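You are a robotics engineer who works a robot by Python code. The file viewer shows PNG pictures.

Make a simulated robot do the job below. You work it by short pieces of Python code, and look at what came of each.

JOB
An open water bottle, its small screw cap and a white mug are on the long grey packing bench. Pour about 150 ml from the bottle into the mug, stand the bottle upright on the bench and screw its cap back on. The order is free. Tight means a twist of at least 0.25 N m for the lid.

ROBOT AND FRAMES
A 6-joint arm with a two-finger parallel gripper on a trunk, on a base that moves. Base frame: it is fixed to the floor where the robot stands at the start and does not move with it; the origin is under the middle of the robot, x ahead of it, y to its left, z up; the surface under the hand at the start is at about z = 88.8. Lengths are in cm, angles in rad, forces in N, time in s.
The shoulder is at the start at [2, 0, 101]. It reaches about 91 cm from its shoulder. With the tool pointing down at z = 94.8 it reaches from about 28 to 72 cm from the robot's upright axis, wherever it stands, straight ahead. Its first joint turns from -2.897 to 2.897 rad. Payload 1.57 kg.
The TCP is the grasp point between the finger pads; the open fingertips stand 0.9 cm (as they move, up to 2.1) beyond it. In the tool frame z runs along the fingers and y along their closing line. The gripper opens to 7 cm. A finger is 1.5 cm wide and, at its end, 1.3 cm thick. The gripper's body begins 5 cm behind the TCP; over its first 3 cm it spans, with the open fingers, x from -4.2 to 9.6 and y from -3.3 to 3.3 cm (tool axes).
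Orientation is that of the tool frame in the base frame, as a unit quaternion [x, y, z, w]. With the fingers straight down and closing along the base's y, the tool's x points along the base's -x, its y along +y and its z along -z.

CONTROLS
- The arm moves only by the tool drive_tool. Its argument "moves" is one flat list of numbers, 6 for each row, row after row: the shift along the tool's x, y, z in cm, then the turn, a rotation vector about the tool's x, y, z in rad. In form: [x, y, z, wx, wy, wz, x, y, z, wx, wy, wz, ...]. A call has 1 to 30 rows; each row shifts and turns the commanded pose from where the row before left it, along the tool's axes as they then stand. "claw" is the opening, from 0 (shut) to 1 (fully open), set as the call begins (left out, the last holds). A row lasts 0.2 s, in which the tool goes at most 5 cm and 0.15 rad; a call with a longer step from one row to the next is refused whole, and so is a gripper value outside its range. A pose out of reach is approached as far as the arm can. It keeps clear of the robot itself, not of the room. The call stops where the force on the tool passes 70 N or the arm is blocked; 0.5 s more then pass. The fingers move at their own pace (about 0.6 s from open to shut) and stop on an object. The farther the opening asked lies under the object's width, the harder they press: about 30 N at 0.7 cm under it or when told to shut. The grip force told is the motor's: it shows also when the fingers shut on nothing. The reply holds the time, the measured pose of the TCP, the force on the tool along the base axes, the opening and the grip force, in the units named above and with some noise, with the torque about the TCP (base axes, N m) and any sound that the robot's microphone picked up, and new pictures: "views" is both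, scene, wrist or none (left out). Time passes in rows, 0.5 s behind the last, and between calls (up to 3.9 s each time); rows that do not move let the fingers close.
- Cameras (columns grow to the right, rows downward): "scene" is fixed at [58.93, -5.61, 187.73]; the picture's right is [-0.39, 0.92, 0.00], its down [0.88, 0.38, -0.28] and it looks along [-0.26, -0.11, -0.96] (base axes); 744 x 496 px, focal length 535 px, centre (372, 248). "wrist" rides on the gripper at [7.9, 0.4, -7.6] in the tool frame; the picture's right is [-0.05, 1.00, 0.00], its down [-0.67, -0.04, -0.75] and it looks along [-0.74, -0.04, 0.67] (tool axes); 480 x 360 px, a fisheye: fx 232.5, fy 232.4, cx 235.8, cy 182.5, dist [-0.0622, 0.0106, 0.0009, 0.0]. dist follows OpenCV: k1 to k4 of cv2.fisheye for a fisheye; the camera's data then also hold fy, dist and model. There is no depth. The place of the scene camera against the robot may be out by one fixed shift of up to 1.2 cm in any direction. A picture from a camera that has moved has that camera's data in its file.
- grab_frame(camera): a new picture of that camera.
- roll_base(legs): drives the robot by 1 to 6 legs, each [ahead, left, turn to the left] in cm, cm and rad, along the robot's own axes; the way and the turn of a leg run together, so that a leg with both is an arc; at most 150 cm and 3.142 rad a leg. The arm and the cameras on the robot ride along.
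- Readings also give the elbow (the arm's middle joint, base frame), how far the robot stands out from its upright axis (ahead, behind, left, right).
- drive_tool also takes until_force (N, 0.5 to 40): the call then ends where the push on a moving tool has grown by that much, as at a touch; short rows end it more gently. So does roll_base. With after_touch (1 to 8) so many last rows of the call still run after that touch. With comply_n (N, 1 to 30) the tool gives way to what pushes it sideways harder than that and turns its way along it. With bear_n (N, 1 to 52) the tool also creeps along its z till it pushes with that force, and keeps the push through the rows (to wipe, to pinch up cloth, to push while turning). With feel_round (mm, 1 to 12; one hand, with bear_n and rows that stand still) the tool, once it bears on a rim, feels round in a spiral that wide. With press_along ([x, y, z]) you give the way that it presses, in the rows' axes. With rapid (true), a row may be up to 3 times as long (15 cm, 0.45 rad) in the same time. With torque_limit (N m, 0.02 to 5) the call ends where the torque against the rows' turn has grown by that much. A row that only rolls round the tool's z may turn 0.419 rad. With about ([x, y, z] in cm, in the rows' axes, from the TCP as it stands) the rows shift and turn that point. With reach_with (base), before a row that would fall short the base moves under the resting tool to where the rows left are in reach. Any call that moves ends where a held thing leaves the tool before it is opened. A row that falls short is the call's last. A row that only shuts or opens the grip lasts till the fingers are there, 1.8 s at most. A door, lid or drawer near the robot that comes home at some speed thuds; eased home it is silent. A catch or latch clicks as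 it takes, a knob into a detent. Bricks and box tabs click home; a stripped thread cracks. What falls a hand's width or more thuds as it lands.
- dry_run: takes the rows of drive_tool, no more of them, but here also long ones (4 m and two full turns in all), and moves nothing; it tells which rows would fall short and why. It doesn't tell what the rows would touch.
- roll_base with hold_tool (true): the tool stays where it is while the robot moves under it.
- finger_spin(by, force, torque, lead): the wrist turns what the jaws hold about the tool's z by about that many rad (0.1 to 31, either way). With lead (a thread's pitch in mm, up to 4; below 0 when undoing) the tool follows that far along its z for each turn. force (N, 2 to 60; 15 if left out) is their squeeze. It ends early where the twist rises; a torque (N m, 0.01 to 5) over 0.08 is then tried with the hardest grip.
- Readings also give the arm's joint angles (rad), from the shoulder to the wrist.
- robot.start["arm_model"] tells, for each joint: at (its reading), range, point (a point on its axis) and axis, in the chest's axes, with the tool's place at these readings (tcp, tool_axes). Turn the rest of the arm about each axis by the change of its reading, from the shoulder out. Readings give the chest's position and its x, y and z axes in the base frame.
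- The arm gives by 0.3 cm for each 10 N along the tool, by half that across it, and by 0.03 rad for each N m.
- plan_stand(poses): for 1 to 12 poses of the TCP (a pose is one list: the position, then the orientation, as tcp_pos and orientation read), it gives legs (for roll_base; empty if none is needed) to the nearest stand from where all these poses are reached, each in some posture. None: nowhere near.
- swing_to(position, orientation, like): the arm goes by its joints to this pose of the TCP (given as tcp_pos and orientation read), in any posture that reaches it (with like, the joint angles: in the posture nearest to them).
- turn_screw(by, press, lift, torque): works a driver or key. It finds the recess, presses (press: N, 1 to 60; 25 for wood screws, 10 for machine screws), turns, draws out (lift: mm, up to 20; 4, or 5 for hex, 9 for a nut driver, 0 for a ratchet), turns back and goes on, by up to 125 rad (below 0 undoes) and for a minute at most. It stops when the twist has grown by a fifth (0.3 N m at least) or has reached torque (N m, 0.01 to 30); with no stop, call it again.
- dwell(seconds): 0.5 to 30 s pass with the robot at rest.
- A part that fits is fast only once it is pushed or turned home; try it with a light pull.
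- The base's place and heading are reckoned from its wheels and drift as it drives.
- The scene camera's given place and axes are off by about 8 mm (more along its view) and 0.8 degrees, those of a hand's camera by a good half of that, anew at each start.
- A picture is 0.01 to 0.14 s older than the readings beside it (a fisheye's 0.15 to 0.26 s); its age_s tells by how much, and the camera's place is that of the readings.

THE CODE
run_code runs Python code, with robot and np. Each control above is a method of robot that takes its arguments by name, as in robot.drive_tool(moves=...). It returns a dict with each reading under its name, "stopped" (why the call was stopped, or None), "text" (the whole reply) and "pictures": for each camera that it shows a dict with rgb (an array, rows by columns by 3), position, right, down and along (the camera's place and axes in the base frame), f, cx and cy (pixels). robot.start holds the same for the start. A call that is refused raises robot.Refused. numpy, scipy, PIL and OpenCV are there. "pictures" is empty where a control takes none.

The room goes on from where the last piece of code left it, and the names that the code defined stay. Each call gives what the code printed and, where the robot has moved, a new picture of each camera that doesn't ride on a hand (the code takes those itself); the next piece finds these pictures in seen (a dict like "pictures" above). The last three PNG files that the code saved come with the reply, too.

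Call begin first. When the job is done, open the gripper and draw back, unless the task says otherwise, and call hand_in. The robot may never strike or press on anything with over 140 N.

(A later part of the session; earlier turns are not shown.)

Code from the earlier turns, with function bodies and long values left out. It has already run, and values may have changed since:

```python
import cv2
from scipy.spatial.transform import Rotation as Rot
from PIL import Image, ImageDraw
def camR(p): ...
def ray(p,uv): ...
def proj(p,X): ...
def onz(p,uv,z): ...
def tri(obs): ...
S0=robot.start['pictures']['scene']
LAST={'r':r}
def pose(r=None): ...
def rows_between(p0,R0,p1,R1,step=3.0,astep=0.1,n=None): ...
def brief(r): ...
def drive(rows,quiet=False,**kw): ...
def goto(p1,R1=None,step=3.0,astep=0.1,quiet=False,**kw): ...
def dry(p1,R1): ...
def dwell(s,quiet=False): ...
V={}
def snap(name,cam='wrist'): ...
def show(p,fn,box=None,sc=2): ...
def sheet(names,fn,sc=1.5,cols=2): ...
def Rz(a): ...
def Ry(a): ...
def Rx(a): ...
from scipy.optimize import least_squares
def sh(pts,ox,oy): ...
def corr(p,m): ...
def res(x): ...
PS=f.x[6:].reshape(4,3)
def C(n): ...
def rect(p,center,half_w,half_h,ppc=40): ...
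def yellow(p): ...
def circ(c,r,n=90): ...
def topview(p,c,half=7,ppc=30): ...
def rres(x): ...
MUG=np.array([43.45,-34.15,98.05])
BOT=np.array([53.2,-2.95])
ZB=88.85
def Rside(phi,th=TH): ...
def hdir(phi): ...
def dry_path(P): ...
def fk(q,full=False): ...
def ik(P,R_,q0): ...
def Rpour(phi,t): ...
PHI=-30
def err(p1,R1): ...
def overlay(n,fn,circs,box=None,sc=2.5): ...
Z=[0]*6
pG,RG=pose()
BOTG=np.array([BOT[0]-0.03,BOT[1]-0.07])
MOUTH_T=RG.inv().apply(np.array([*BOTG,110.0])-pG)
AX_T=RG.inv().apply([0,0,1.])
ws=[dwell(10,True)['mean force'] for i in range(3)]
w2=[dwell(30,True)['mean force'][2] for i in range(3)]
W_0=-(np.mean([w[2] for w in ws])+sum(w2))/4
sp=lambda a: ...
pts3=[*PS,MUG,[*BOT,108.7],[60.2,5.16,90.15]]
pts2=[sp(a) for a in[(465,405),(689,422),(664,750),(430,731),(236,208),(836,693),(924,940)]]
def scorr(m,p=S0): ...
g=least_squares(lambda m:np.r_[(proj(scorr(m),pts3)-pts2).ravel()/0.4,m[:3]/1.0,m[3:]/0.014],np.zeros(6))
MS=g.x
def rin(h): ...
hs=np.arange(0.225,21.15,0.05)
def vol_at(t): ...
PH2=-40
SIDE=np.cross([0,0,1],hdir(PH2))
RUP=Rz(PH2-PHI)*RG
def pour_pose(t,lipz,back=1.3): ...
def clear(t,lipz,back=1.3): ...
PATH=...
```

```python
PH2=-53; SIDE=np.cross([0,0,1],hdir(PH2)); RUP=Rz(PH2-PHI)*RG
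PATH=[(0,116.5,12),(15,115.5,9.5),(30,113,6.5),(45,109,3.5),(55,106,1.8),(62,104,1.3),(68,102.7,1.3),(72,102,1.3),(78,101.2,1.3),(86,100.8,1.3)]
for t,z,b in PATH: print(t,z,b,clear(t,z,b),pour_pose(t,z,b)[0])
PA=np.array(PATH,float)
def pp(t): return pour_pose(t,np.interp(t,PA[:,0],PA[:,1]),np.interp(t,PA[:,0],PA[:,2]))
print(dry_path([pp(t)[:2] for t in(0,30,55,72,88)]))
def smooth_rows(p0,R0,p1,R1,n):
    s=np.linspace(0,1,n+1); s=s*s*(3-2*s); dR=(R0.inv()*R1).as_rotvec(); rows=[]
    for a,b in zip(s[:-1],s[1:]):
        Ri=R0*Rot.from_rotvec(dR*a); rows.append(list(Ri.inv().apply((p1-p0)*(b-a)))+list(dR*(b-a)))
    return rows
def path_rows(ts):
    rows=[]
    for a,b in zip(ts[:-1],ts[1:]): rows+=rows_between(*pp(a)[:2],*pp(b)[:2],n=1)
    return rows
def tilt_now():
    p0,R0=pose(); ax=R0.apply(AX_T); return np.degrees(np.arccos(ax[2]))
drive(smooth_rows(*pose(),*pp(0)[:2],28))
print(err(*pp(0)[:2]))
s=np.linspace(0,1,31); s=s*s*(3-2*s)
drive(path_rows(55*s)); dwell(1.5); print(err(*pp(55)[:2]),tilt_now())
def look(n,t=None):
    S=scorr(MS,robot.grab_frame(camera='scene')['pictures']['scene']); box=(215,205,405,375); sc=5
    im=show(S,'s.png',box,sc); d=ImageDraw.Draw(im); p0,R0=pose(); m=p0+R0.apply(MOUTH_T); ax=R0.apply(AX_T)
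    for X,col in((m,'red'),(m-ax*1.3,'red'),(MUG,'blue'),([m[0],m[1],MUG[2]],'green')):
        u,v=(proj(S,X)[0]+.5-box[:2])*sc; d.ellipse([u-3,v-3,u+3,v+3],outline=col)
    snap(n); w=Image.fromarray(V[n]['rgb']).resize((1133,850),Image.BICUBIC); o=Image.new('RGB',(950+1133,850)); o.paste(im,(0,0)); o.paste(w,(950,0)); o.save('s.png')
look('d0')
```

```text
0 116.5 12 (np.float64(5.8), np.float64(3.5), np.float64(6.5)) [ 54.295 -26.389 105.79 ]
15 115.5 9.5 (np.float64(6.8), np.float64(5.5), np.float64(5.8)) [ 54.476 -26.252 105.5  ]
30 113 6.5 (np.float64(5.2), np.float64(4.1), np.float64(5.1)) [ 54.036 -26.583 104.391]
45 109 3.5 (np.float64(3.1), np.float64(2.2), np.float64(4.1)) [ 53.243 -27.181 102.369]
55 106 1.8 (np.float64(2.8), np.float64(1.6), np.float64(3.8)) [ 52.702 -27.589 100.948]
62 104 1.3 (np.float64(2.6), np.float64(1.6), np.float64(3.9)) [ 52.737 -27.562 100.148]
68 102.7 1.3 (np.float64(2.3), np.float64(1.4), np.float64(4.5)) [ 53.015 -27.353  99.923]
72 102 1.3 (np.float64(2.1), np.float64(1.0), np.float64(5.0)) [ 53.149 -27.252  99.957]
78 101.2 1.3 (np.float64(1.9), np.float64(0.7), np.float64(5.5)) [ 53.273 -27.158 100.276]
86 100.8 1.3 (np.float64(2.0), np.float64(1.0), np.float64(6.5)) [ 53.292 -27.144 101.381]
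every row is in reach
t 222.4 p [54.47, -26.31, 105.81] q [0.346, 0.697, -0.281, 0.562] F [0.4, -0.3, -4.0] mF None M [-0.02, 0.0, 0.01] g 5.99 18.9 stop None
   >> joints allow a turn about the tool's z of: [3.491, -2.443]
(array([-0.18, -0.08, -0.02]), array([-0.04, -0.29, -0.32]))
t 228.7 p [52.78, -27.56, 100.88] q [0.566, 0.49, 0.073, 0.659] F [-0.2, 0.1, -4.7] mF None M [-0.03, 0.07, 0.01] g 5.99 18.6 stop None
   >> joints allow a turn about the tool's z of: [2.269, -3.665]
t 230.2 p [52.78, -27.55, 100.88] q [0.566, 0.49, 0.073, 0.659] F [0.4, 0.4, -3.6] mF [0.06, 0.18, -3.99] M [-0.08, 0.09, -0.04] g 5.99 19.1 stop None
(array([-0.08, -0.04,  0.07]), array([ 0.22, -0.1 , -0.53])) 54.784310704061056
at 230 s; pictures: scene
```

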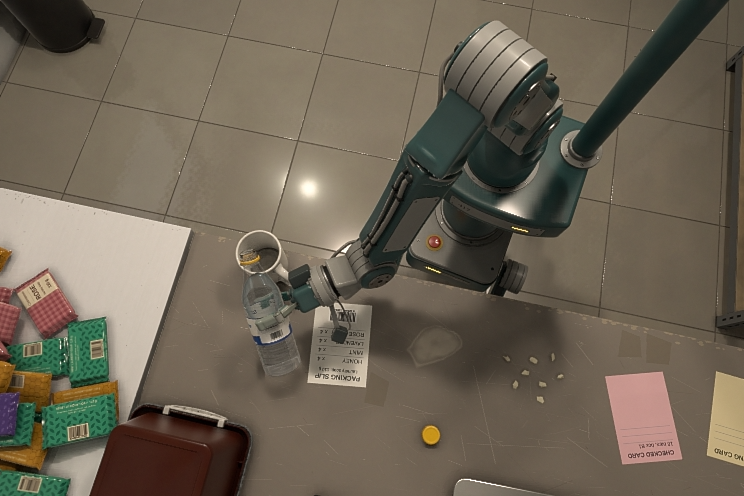

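View /workdir/runs/start0/s.png

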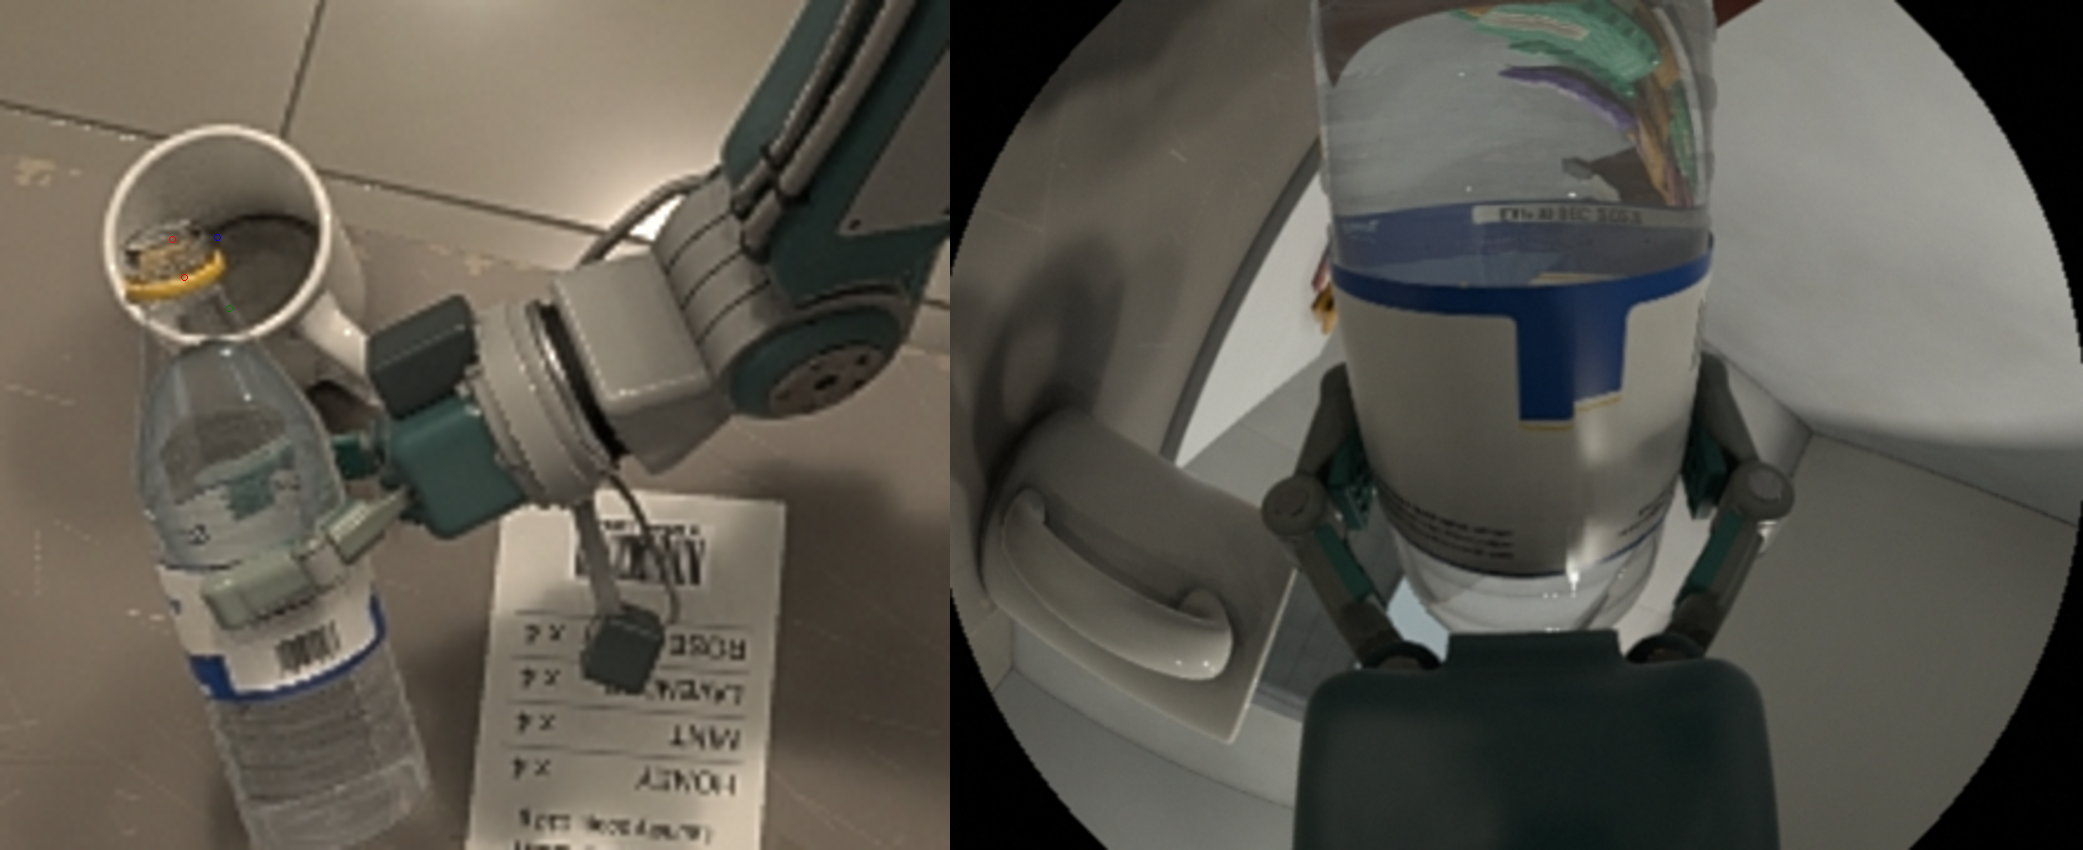

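```python
def planeview(p,c,e1,u0,u1,z0,z1,ppc=40):
    u=np.arange(u0,u1,1/ppc); v=np.arange(z1,z0,-1/ppc)
    X=np.array([c[0],c[1],0])+u[None,:,None]*e1+v[:,None,None]*np.array([0,0,1.])
    uv=proj(p,X.reshape(-1,3)).reshape(len(v),len(u),2).astype(np.float32)
    im=np.ascontiguousarray(cv2.remap(p['rgb'],uv[...,0],uv[...,1],cv2.INTER_CUBIC))
    for z in range(int(z0)+1,int(z1)):
        y=int((z1-z)*ppc); cv2.line(im,(0,y),(15,y),(255,0,0),1); cv2.putText(im,str(z),(17,y+4),0,0.4,(255,0,0),1)
    for a in range(int(u0)+1,int(u1)):
        x=int((a-u0)*ppc); cv2.line(im,(x,0),(x,15),(255,0,0),1); cv2.putText(im,str(a),(x-3,28),0,0.4,(255,0,0),1)
    return im
Image.fromarray(np.hstack([planeview(C(n),MUG,hdir(79),2,10,88,100) for n in('a3','b1','b2','a4')])).save('h.png')
```

```text
at 230 s; pictures: h.png
```

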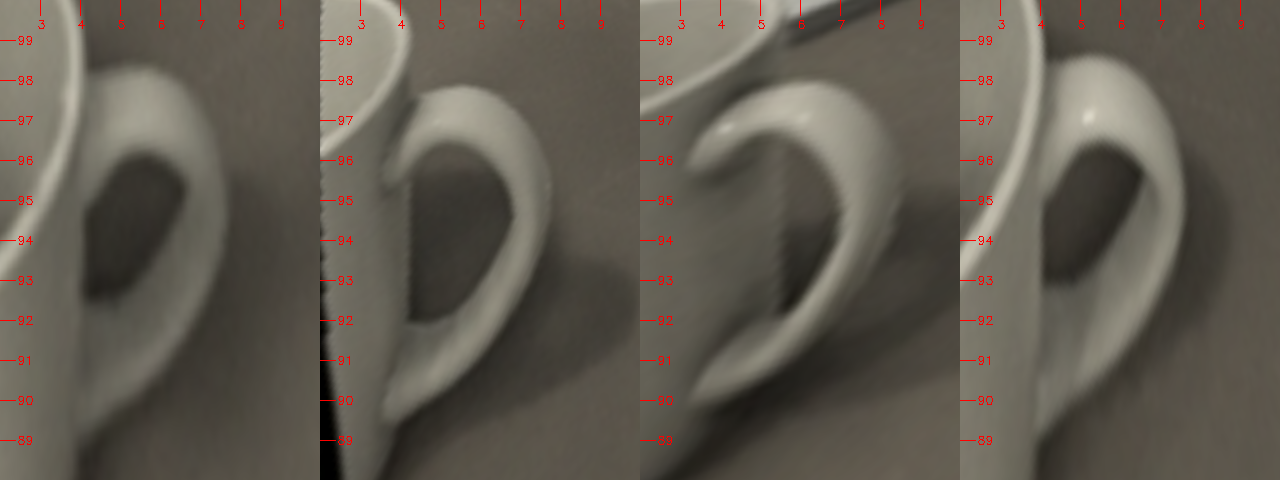

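```python
PA[6:,1]+=np.array([.2,.3,.4,.3]); 
T=55
def tilt_to(t,n=None):
    global T
    n=n or max(2,int(np.ceil(abs(t-T)/0.6))); n=min(n,30)
    s=np.linspace(0,1,n+1); s=s*s*(3-2*s)
    r=drive(path_rows(T+(t-T)*s),quiet=True); T=t; return r
LOG=[]
def weigh(s):
    r=dwell(s,True); w=-r['mean force'][2]; ml=(W_0-w)/9.81*1000; LOG.append((r['time_s'],T,tilt_now(),s,ml))
    ex=[l for l in r['text'].split('\n') if not l.startswith(('time_s','tcp_pos','orientation','wrist_force','moment','grip_','joint angles','elbow','robot x','stands out','chest','mean force'))]
    print(f"T {T:.2f} meas {tilt_now():.2f} out {ml:.0f} ml ({s}s) F {r['mean force']} g {r['grip_width']}",ex or ''); return ml
def look(n):
    S=scorr(MS,robot.grab_frame(camera='scene')['pictures']['scene']); V[n+'s']=S; box=(220,215,340,345); sc=6
    im=show(S,'tmp.jpg',box,sc); d=ImageDraw.Draw(im); p0,R0=pose(); m=p0+R0.apply(MOUTH_T); ax=R0.apply(AX_T)
    for X,col in((m,'red'),(MUG,'blue'),([m[0],m[1],MUG[2]],'green')):
        u,v=(proj(S,X)[0]+.5-box[:2])*sc; d.ellipse([u-3,v-3,u+3,v+3],outline=col)
    snap(n); w=Image.fromarray(V[n]['rgb']).crop((0,100,340,360)).resize((1020,780),Image.BICUBIC); o=Image.new('RGB',(720+1020,780)); o.paste(im,(0,0)); o.paste(w,(720,0)); o.save(n+'.png')
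tilt_to(70); weigh(10); print(err(*pp(T)[:2])); look('d1')
```

```text
T 70.00 meas 69.91 out 5 ml (10s) F [-0.04, -0.06, -4.06] g 5.99 
(array([-0.08,  0.07, -0.05]), array([-0.03, -0.13, -0.38]))
at 245 s; pictures: scene, d1.png
```

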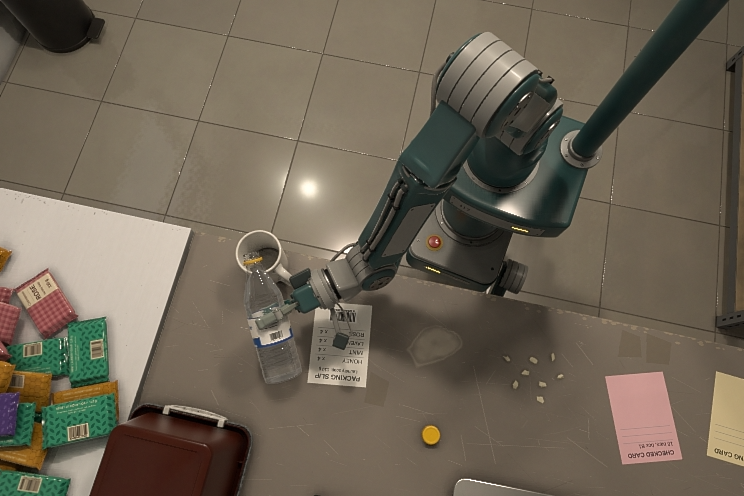

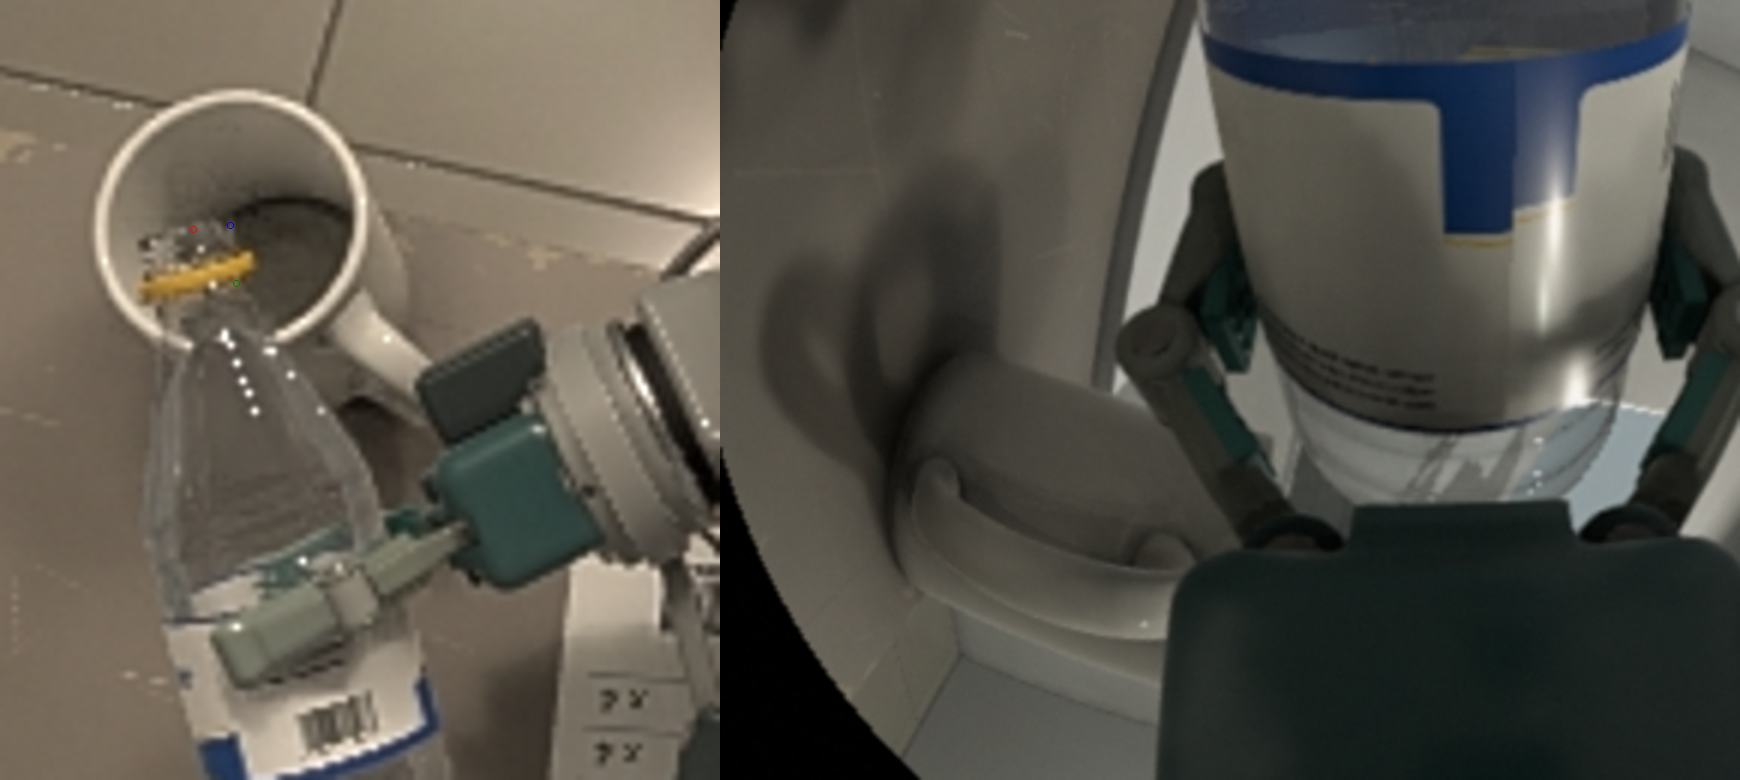

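```python
for t in (72,74,75.5,77,78,79,80,81,82):
    r=tilt_to(t)
    if r['stopped']: break
    ml=weigh(5)
    if ml>25: break
look('d2'); weigh(10)
```

```text
T 72.00 meas 72.21 out -4 ml (5s) F [0.0, -0.11, -4.15] g 5.99 
T 74.00 meas 73.79 out -1 ml (5s) F [-0.01, -0.05, -4.12] g 5.99 
T 75.50 meas 75.41 out -5 ml (5s) F [-0.07, -0.01, -4.16] g 5.99 
T 77.00 meas 77.33 out 11 ml (5s) F [0.08, 0.05, -4.0] g 5.99 
T 78.00 meas 77.79 out 4 ml (5s) F [-0.03, -0.05, -4.07] g 5.99 
T 79.00 meas 78.87 out 14 ml (5s) F [0.06, -0.04, -3.98] g 5.99 
T 80.00 meas 79.97 out 37 ml (5s) F [0.01, -0.02, -3.75] g 5.99 
T 80.00 meas 79.97 out 34 ml (10s) F [0.01, 0.01, -3.78] g 5.99
at 298 s; pictures: scene, d2.png
```

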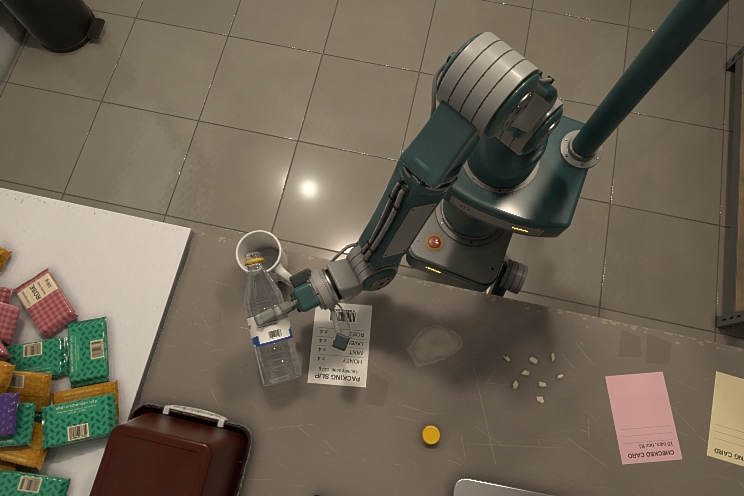

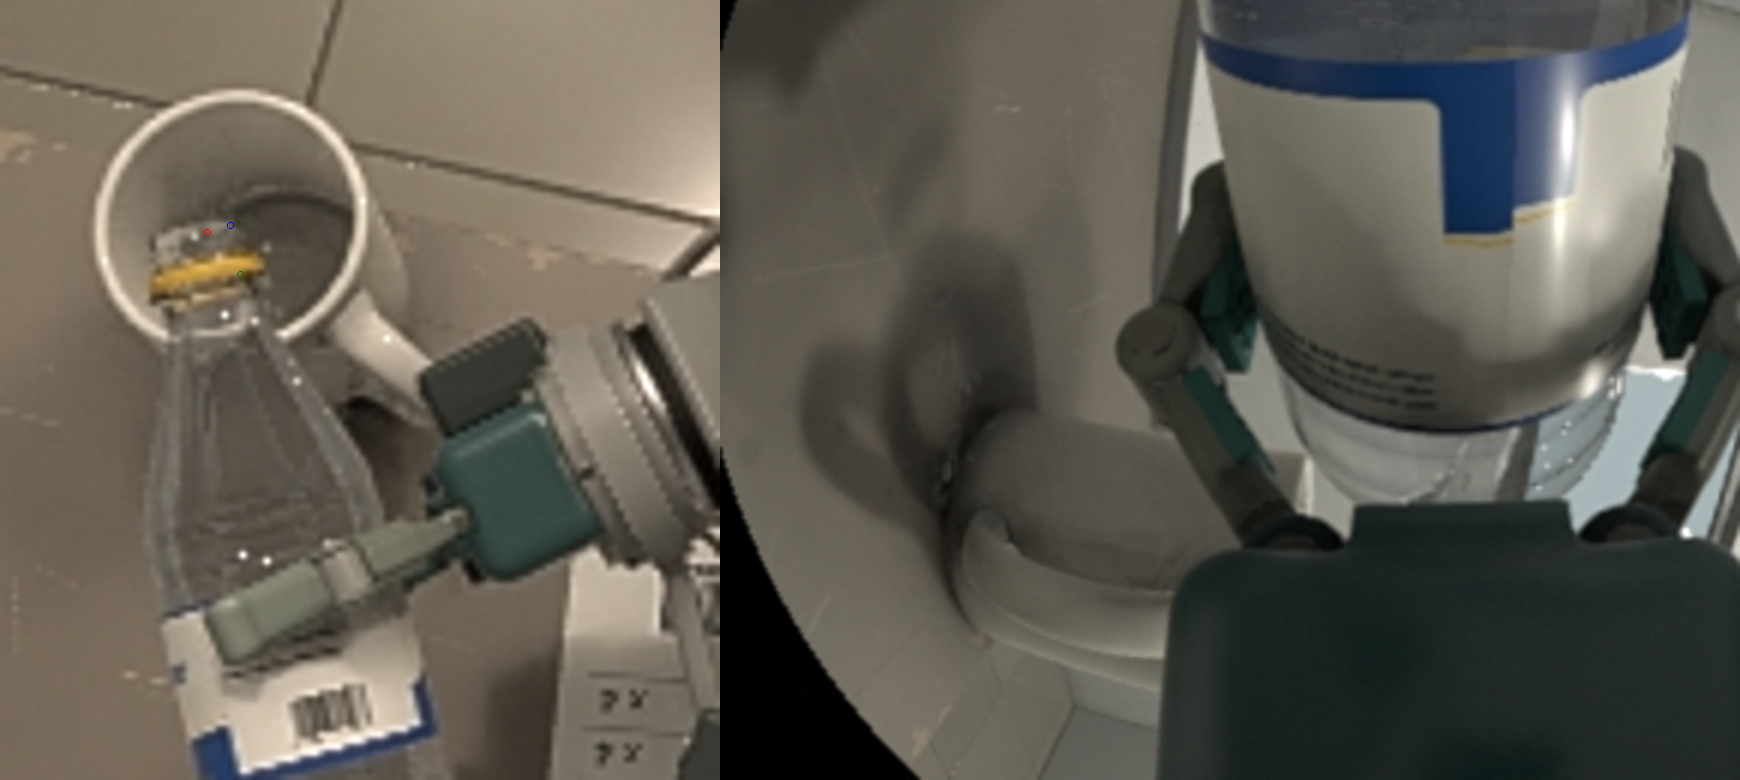

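```python
ims=[]
for n in('d1','d2'):
    a=V[n]['rgb'][140:330,10:200].astype(float); a=np.clip((a-20)*2.0,0,255).astype(np.uint8)
    ims.append(np.array(Image.fromarray(a).rotate(90).resize((855,855),Image.BICUBIC)))
Image.fromarray(np.hstack(ims)).save('w.png')
for uv in[((950-720)/3,380/3+100),((945-720)/3,480/3+100)]:
    X=onz(C('d2'),uv,ZB); print(X,(X-MUG)@SIDE,(X-MUG)@hdir(PH2))
ims=[np.array(Image.fromarray(S['rgb'][225:345,225:325]).resize((600,720),Image.BICUBIC)) for S in(S0,V['d1s'],V['d2s'])]
Image.fromarray(np.hstack(ims)).save('s2.png')
```

```text
[ 48.428 -30.989  88.85 ] 5.877818103347349 0.47162596020038006
[ 45.809 -30.52   88.85 ] 4.068320466061179 -1.4795005742629816
at 298 s; pictures: w.png, s2.png
```

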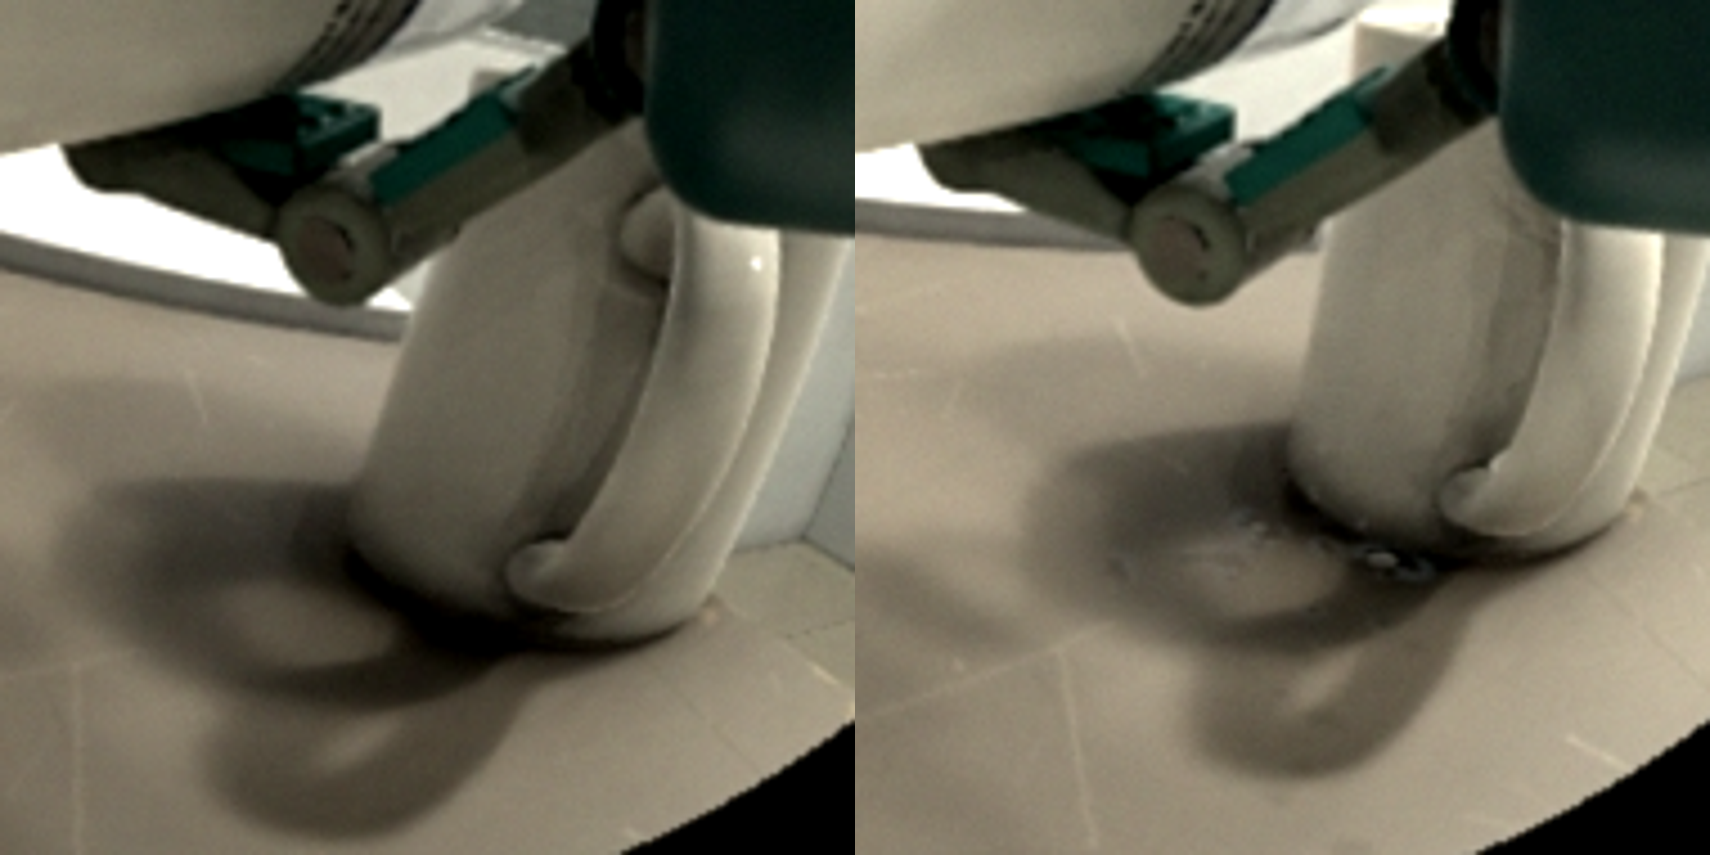

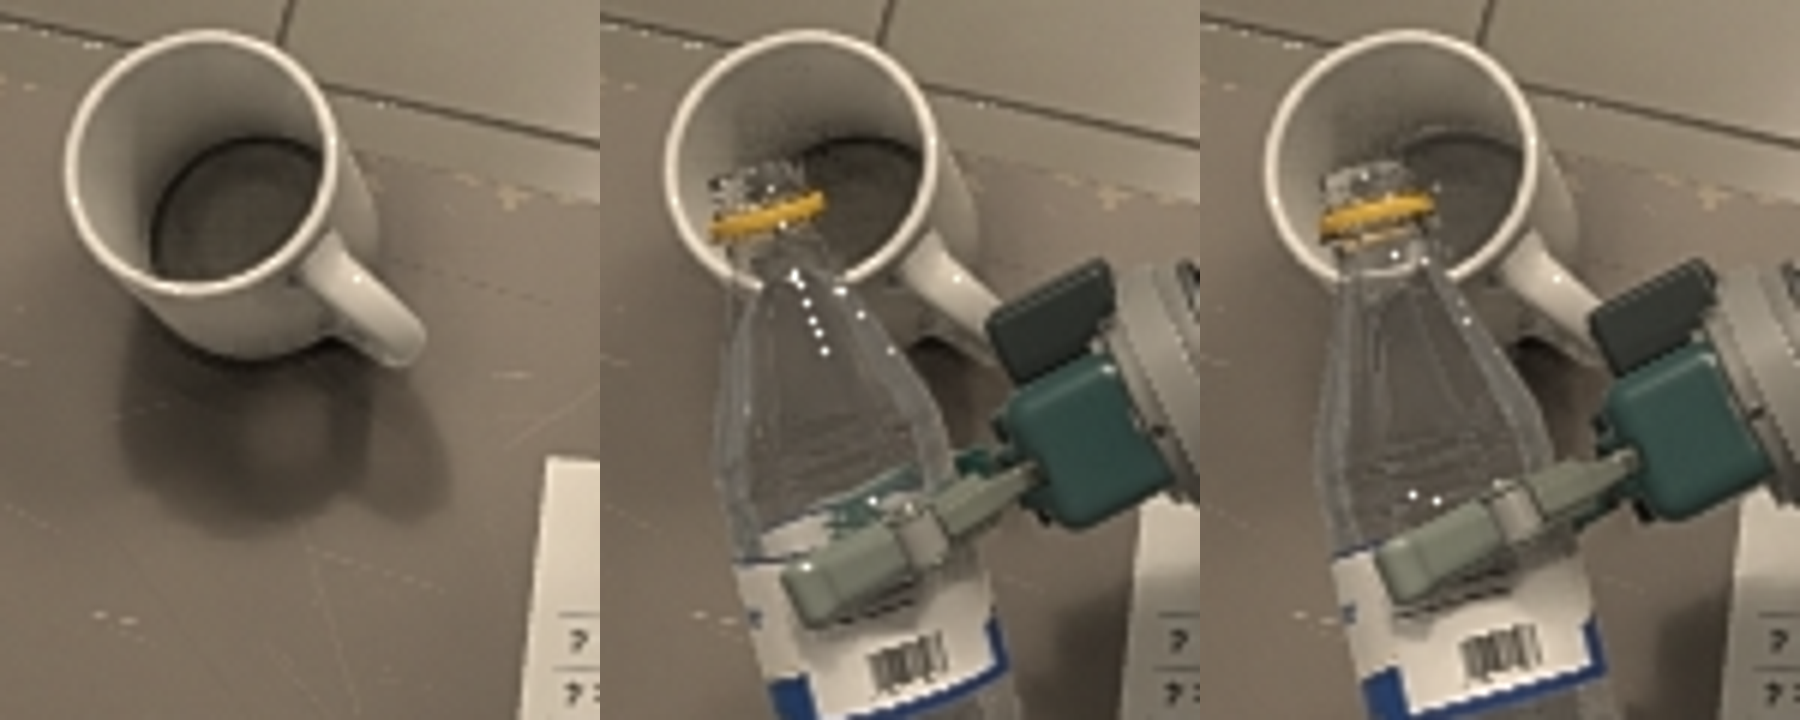

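```python
def vol_h(t,h):
    t=np.radians(t); r_=rin(hs); u0=1.12-(21.15-hs)/np.tan(t)-h/np.sin(t)
    c=np.clip(u0/r_,-1,1); return float(np.sum(r_**2*(np.arccos(c)-c*np.sqrt(1-c*c)))*0.05)
from scipy.interpolate import RegularGridInterpolator as RGI
tg=np.arange(70,92,.5); hg=np.arange(-3,3.01,.1); VT=np.array([[vol_h(t,h) for h in hg] for t in tg])
def head(t,Vv):
    i=int(np.clip((t-70)/.5,0,len(tg)-2)); a=(t-tg[i])/.5; return np.interp(Vv,VT[i]*(1-a)+VT[i+1]*a,hg)
def Qw(h,Cd,h0):
    h=h-h0
    if h<=0: return 0
    y=np.linspace(0,min(h,2.24),20); return Cd*np.trapezoid(2*np.sqrt(np.maximum(y*(2.24-y),0))*np.sqrt(2*981*(h-y)),y) if hasattr(np,'trapezoid') else Cd*np.trapz(2*np.sqrt(np.maximum(y*(2.24-y),0))*np.sqrt(2*981*(h-y)),y)
def sim(ts,th,V0,Cd,h0,dt=0.1):
    Vv=V0; tt=np.arange(ts[0],ts[-1],dt); o=[];hh=[]
    for x in tt:
        h=head(np.interp(x,ts,th),Vv); Vv-=Qw(h,Cd,h0)*dt; o.append(V0-Vv); hh.append(h)
    return tt,np.array(o),np.array(hh)
print(LOG)
hist_t=[];hist_a=[]
for (t1,T_,m,s_,ml) in LOG: hist_t+=[t1-s_-0.5,t1]; hist_a+=[m,m]
def sched(top,hold): return [0,1.6,1.6+hold,2.6+hold,5+hold],[79.97,top,top,76,76]
MODELS=[]
for Cd in(.4,.6,1.0,2.0):
    for h0 in(0,.15,.3):
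        best=None
        for V0 in np.arange(370,425,3.):
            tt,o,_=sim(hist_t,hist_a,V0,Cd,h0,0.25); c=sum(((o[(tt>t1-s_)&(tt<=t1)].mean()-ml)/(16/np.sqrt(s_)))**2 for t1,_,_,s_,ml in LOG)
            if best is None or c<best[0]: best=(c,V0,o[-1])
        c,V0,o0=best; MODELS.append((Cd,h0,V0,o0))
        out=[]
        for top,hold in((85.5,3.2),(86,3.2),(86.5,3.2),(87,3.2)):
            tt,o,hh=sim(*sched(top,hold),V0-o0,Cd,h0); out.append((round(o0+o[-1]),round(hh.max(),1),round((o[47]-o[46])*10)))
        print(Cd,h0,'chi',round(c,1),V0,round(o0),out)
```

```text
[(245.5, 70, np.float64(69.9132344977104), 10, np.float64(5.351681957186566)), (251.7, 72, np.float64(72.21292265010064), 5, np.float64(-3.8226299694190145)), (257.6, 74, np.float64(73.78880998659419), 5, np.float64(-0.764525993883821)), (263.5, 75.5, np.float64(75.40766814508954), 5, np.float64(-4.841997961264049)), (269.7, 77, np.float64(77.33178726368075), 5, np.float64(11.467889908256863)), (275.4, 78, np.float64(77.79346095877655), 5, np.float64(4.3323139653414415)), (281.1, 79, np.float64(78.86833869840498), 5, np.float64(13.506625891946976)), (287.1, 80, np.float64(79.96609741525043), 5, np.float64(36.95208970438326)), (298.3, 80, np.float64(79.96609741525043), 10, np.float64(33.893985728848115))]
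0.4 0 chi 6.5 397.0 42 [(104, np.float64(1.1), 9), (112, np.float64(1.2), 10), (120, np.float64(1.3), 11), (128, np.float64(1.4), 12)]
0.4 0.15 chi 6.2 409.0 41 [(101, np.float64(1.3), 9), (109, np.float64(1.3), 10), (117, np.float64(1.4), 11), (124, np.float64(1.5), 12)]
0.4 0.3 chi 5.9 421.0 40 [(99, np.float64(1.4), 9), (106, np.float64(1.5), 10), (114, np.float64(1.6), 10), (121, np.float64(1.6), 11)]
0.6 0 chi 6.5 394.0 43 [(116, np.float64(1.0), 9), (125, np.float64(1.1), 10), (134, np.float64(1.2), 10), (143, np.float64(1.3), 11)]
0.6 0.15 chi 6.1 406.0 42 [(113, np.float64(1.2), 9), (121, np.float64(1.3), 10), (130, np.float64(1.3), 10), (139, np.float64(1.4), 11)]
0.6 0.3 chi 5.7 418.0 41 [(109, np.float64(1.3), 9), (118, np.float64(1.4), 9), (127, np.float64(1.5), 10), (135, np.float64(1.5), 11)]
1.0 0 chi 6.5 388.0 41 [(126, np.float64(0.9), 8), (136, np.float64(1.0), 8), (146, np.float64(1.1), 9), (156, np.float64(1.1), 9)]
1.0 0.15 chi 6.1 403.0 42 [(126, np.float64(1.1), 8), (135, np.float64(1.1), 8), (145, np.float64(1.2), 9), (155, np.float64(1.3), 9)]
1.0 0.3 chi 5.6 415.0 41 [(122, np.float64(1.2), 8), (132, np.float64(1.3), 8), (141, np.float64(1.3), 9), (151, np.float64(1.4), 9)]
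2.0 0 chi 6.3 385.0 41 [(140, np.float64(0.8), 6), (151, np.float64(0.8), 6), (162, np.float64(0.9), 6), (173, np.float64(0.9), 6)]
2.0 0.15 chi 5.8 397.0 40 [(136, np.float64(0.9), 6), (147, np.float64(1.0), 6), (158, np.float64(1.0), 6), (169, np.float64(1.1), 6)]
2.0 0.3 chi 5.4 409.0 38 [(132, np.float64(1.1), 5), (143, np.float64(1.1), 6), (154, np.float64(1.2), 6), (165, np.float64(1.2), 6)]
at 298 s; pictures: none, as the robot has not moved
```

```python
z80=np.interp(80,PA[:,0],PA[:,1]); TOP=87.2
K=[(80,z80,1.3)]
for i in range(1,9):
    s_=1-(1-i/8)**1.6; K.append((80+(TOP-80)*s_,z80+(100.7-z80)*s_,1.3-0.5*min(1,i/3)))
for i in range(1,17): K.append((TOP,100.7,0.8-1.0*max(0,i-4)/12))
for i in range(1,7):
    s_=i/6; s_=0.5*(s_*s_*(3-2*s_))+0.5*(1-(1-s_)**2); K.append((TOP+(74-TOP)*s_,100.7+(102.1-100.7)*s_,-0.2))
def clear2(t,z,b):
    P,R_,mouth,ax=pour_pose(t,z,b)
    gp=P+R_.apply(np.array([[x,y,z_] for x in np.arange(-4.2,3,.6) for y in(-3.3,) for z_ in np.arange(-5,-9,-.5)]))
    hp=np.array([[*(MUG+hdir(79)*u+hdir(169)*v)[:2],z_] for u,z_ in((4.2,97),(5,97.4),(5.8,97.4),(6.6,97),(7.2,96.3),(7.6,95)) for v in(-.8,0,.8)])
    return clear(t,z,b)[0],round(float(np.min(np.linalg.norm(gp[:,None]-hp[None],axis=2))),1)
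cl=[clear2(*k) for k in K]; print(np.min(cl,axis=0),len(K))
rows=[]
for a,b in zip(K[:-1],K[1:]): rows+=rows_between(*pour_pose(*a)[:2],*pour_pose(*b)[:2],n=1)
if np.min(cl)>0.5:
    r=drive(rows); T=74; look('d3'); weigh(3); weigh(20); weigh(30)
```

```text
[1.5 1.2] 31
t 304.5 p [51.93, -28.09, 100.44] q [0.618, 0.387, 0.198, 0.655] F [-0.6, 1.3, -2.9] mF None M [-0.03, 0.11, 0.04] g 5.99 18.8 stop None
   >> joints allow a turn about the tool's z of: [1.745, -4.014]
T 74.00 meas 74.30 out 165 ml (3s) F [-0.04, -0.05, -2.49] g 5.99 
T 74.00 meas 74.30 out 156 ml (20s) F [0.01, -0.02, -2.58] g 5.99 
T 74.00 meas 74.30 out 157 ml (30s) F [-0.01, 0.01, -2.57] g 5.99
at 358 s; pictures: scene, d3.png
```

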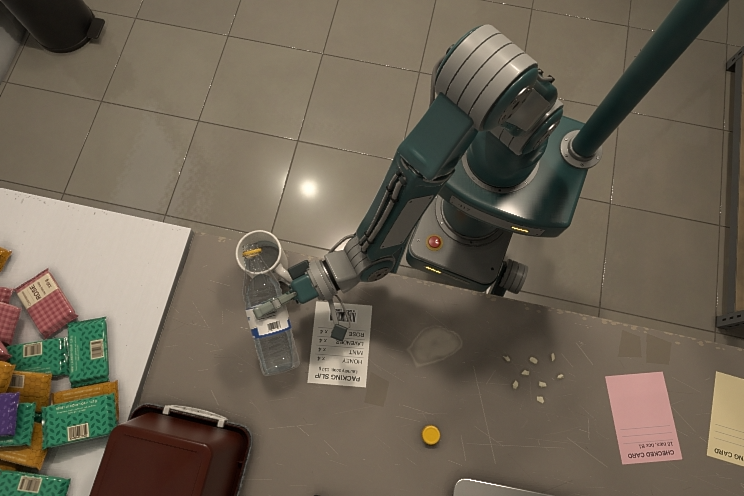

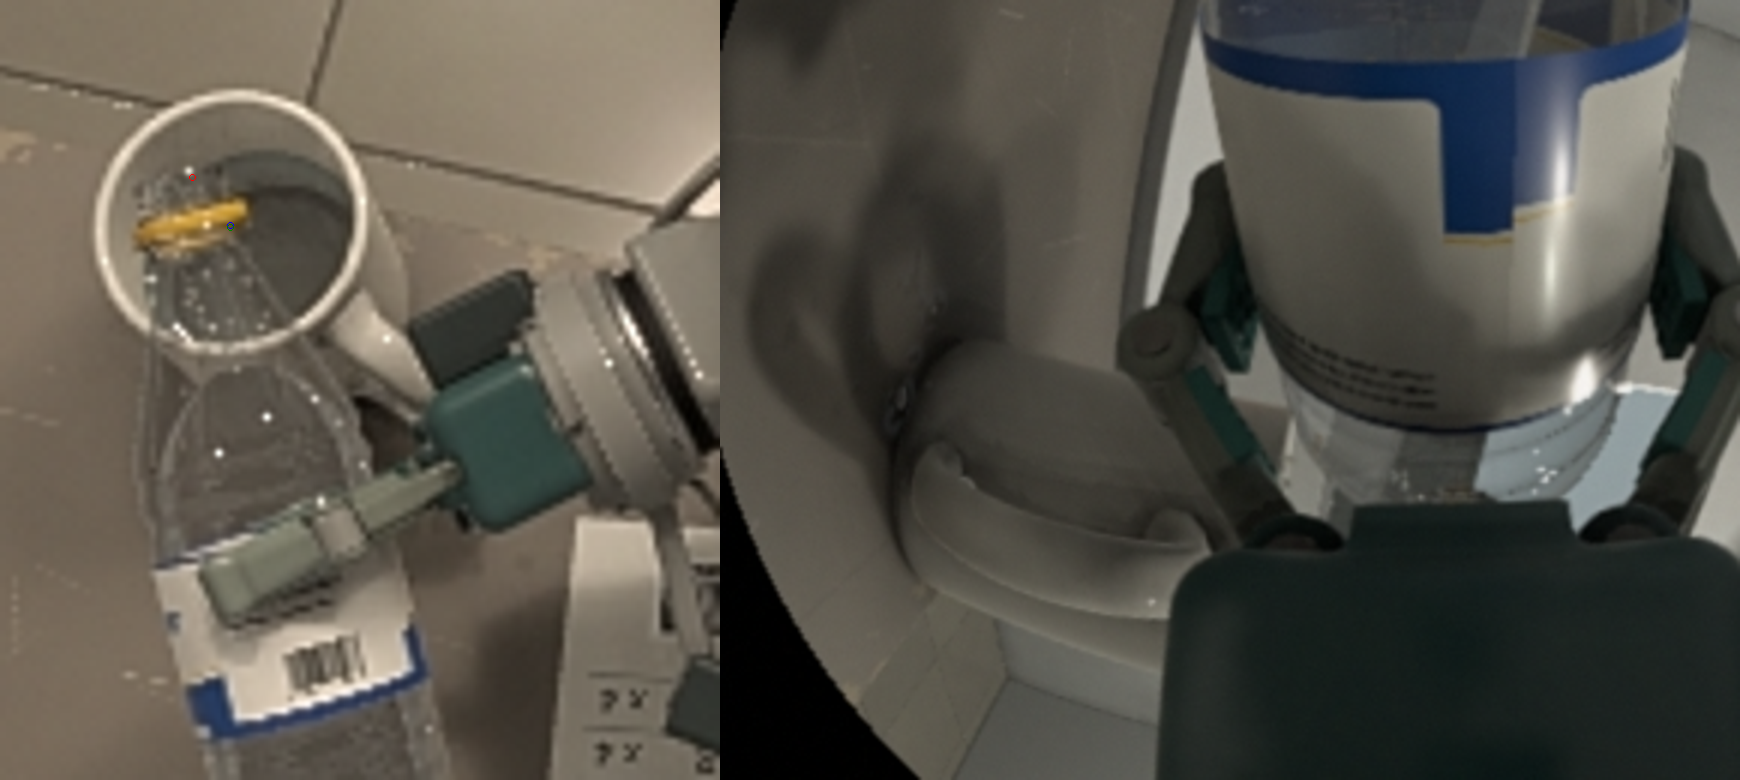

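```python
rows=rows_between(*pour_pose(*K[-1])[:2],*pour_pose(68,103.2,0.3)[:2],n=5)+rows_between(*pour_pose(68,103.2,0.3)[:2],*pp(55)[:2],n=8)
drive(rows,quiet=True); T=55
s=np.linspace(0,1,31); s=s*s*(3-2*s)
drive(path_rows(55*(1-s))); T=0
drive(smooth_rows(*pose(),pG+[0,0,6],RG,28)); print(err(pG+[0,0,6],RG))
weigh(30); weigh(30); snap('e0')
a=Image.fromarray(V['c5']['rgb']); b=Image.fromarray(V['e0']['rgb']); sheet(['c5','e0'],'w.png',1.8)
```

```text
t 367.4 p [54.43, -26.38, 105.85] q [0.347, 0.697, -0.278, 0.563] F [0.5, -1.2, -2.3] mF None M [-0.06, 0.03, 0.01] g 5.99 18.3 stop None
   >> joints allow a turn about the tool's z of: [3.491, -2.269]
t 374.0 p [53.53, -3.1, 105.15] q [0.204, 0.749, -0.166, 0.608] F [0.0, 0.8, -2.8] mF None M [-0.02, 0.04, 0.06] g 5.99 18.2 stop None
   >> joints allow a turn about the tool's z of: [3.491, -2.443]
(array([-0.01,  0.03,  0.14]), array([0.12, 0.04, 0.25]))
T 0.00 meas 0.26 out 156 ml (30s) F [-0.04, -0.01, -2.58] g 5.99 
T 0.00 meas 0.26 out 158 ml (30s) F [0.03, -0.01, -2.56] g 5.99
at 434 s; pictures: scene, w.png
```

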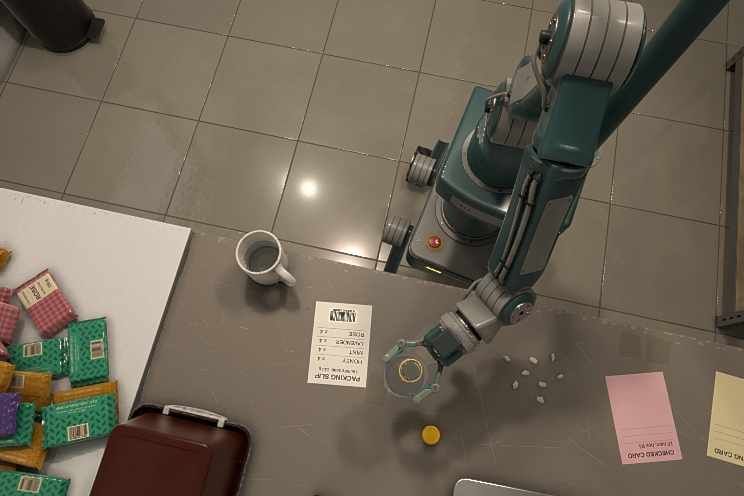

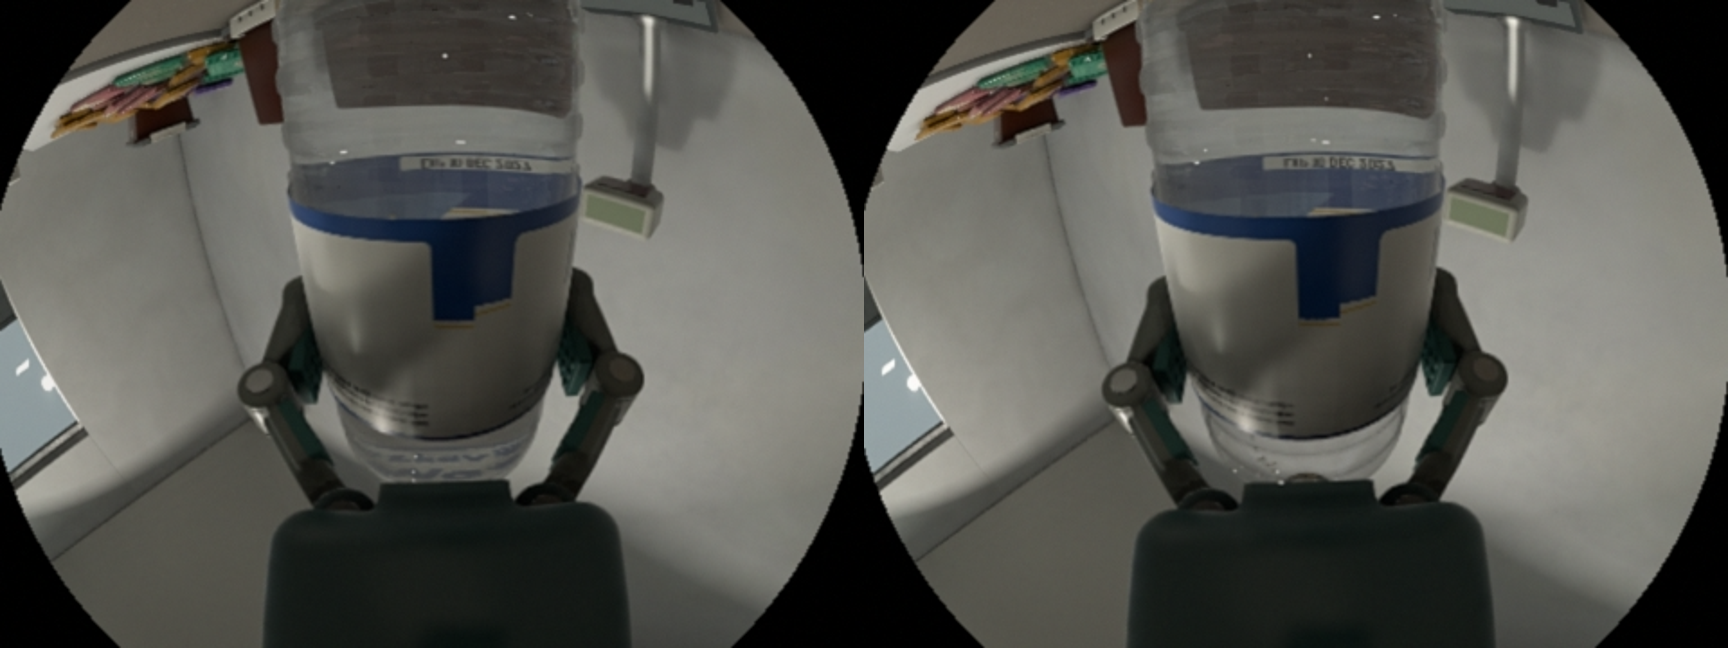

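```python
PH3=-40; R3=Rz(PH3-PHI)*RG; B2=np.array([50.5,-4.7])
P3=np.array([*B2,110.0])-R3.apply(MOUTH_T); print(P3)
print(dry_path([(P3+[0,0,1],R3),(P3,R3),(P3-hdir(PH3)*7,R3),(P3-hdir(PH3)*7+[0,0,25],R3)]))
drive(smooth_rows(*pose(),P3+[0,0,1.0],R3,14)); print(err(P3+[0,0,1.0],R3))
goto(P3+[0,0,0.6],R3,step=0.2); print(err(P3+[0,0,.6],R3))
r=goto(pose()[0]-[0,0,1.2],step=0.06,until_force=2.5)
dwell(2)
```

```text
[50.836 -4.81  99.29 ]
every row is in reach
t 436.9 p [50.86, -4.73, 100.27] q [0.266, 0.73, -0.218, 0.59] F [1.7, -0.2, -1.8] mF None M [-0.02, -0.01, -0.01] g 5.99 18.2 stop None
   >> joints allow a turn about the tool's z of: [3.316, -2.443]
(array([-0.02, -0.08,  0.02]), array([ 0.19, -0.24, -0.  ]))
t 437.6 p [50.85, -4.73, 100.02] q [0.267, 0.728, -0.216, 0.593] F [0.5, 0.3, -2.3] mF None M [-0.06, 0.03, 0.0] g 5.99 18.9 stop None
   >> joints allow a turn about the tool's z of: [3.316, -2.443]
(array([-0.01, -0.08, -0.13]), array([ 0.09,  0.23, -0.07]))
t 440.6 p [50.82, -4.67, 99.33] q [0.267, 0.729, -0.216, 0.592] F [-0.4, -0.7, -0.5] mF None M [-0.03, 0.03, 0.0] g 5.99 18.3 stop stopped in row 13: the force on the tool changed by as much as was asked; the commanded pose now lies on the row's line, as far along as the tool got
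   >> joints allow a turn about the tool's z of: [3.316, -2.618]
   >> stopped in row 13: the force on the tool changed by as much as was asked; the commanded pose now lies on the row's line, as far along as the tool got
t 442.6 p [50.82, -4.67, 99.33] q [0.267, 0.729, -0.216, 0.592] F [0.8, -0.5, 0.2] mF [0.3, -0.5, -0.35] M [-0.05, -0.02, 0.03] g 5.99 18.3 stop None
at 443 s; pictures: scene
```

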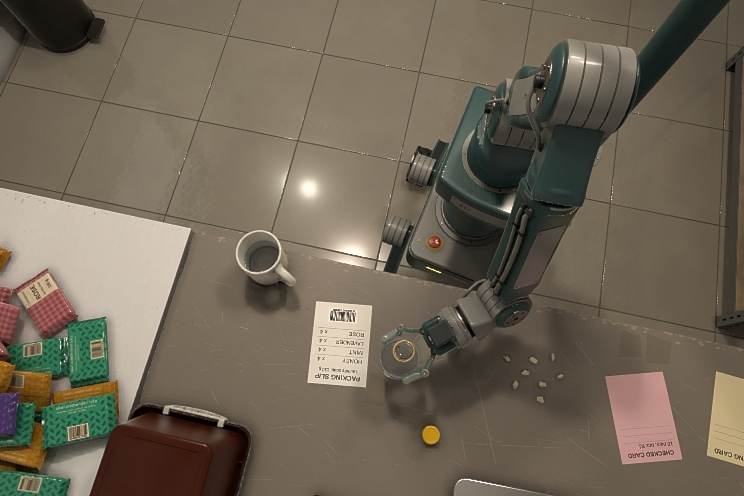

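```python
drive([Z]*3,claw=6.0/7); drive([Z]*3,claw=6.45/7); drive([Z]*3,claw=1.0); dwell(1.5); snap('e1'); show(V['e1'],'w.png',None,2)
```

```text
t 443.6 p [50.8, -4.66, 99.3] q [0.268, 0.731, -0.216, 0.589] F [-1.2, -0.2, 0.2] mF [0.03, 0.09, -0.01] M [-0.06, 0.08, 0.0] g 6.17 4.4 stop None
   >> joints allow a turn about the tool's z of: [3.316, -2.618]
t 444.3 p [50.87, -4.71, 99.34] q [0.27, 0.73, -0.214, 0.59] F [-0.2, -0.5, 0.1] mF [-0.4, -0.22, -0.66] M [0.04, -0.01, -0.03] g 6.45 0.0 stop None
   >> joints allow a turn about the tool's z of: [3.316, -2.618]
t 445.3 p [50.8, -4.65, 99.32] q [0.269, 0.73, -0.215, 0.591] F [0.2, -0.5, 0.2] mF [-0.16, -0.08, 0.13] M [0.01, 0.01, 0.01] g 6.99 0.2 stop None
   >> joints allow a turn about the tool's z of: [3.316, -2.618]
t 446.8 p [50.8, -4.65, 99.32] q [0.269, 0.73, -0.215, 0.591] F [0.1, 0.0, 0.1] mF [-0.05, -0.1, -0.15] M [0.02, 0.01, -0.02] g 6.99 0.0 stop None
at 447 s; pictures: scene, w.png
```

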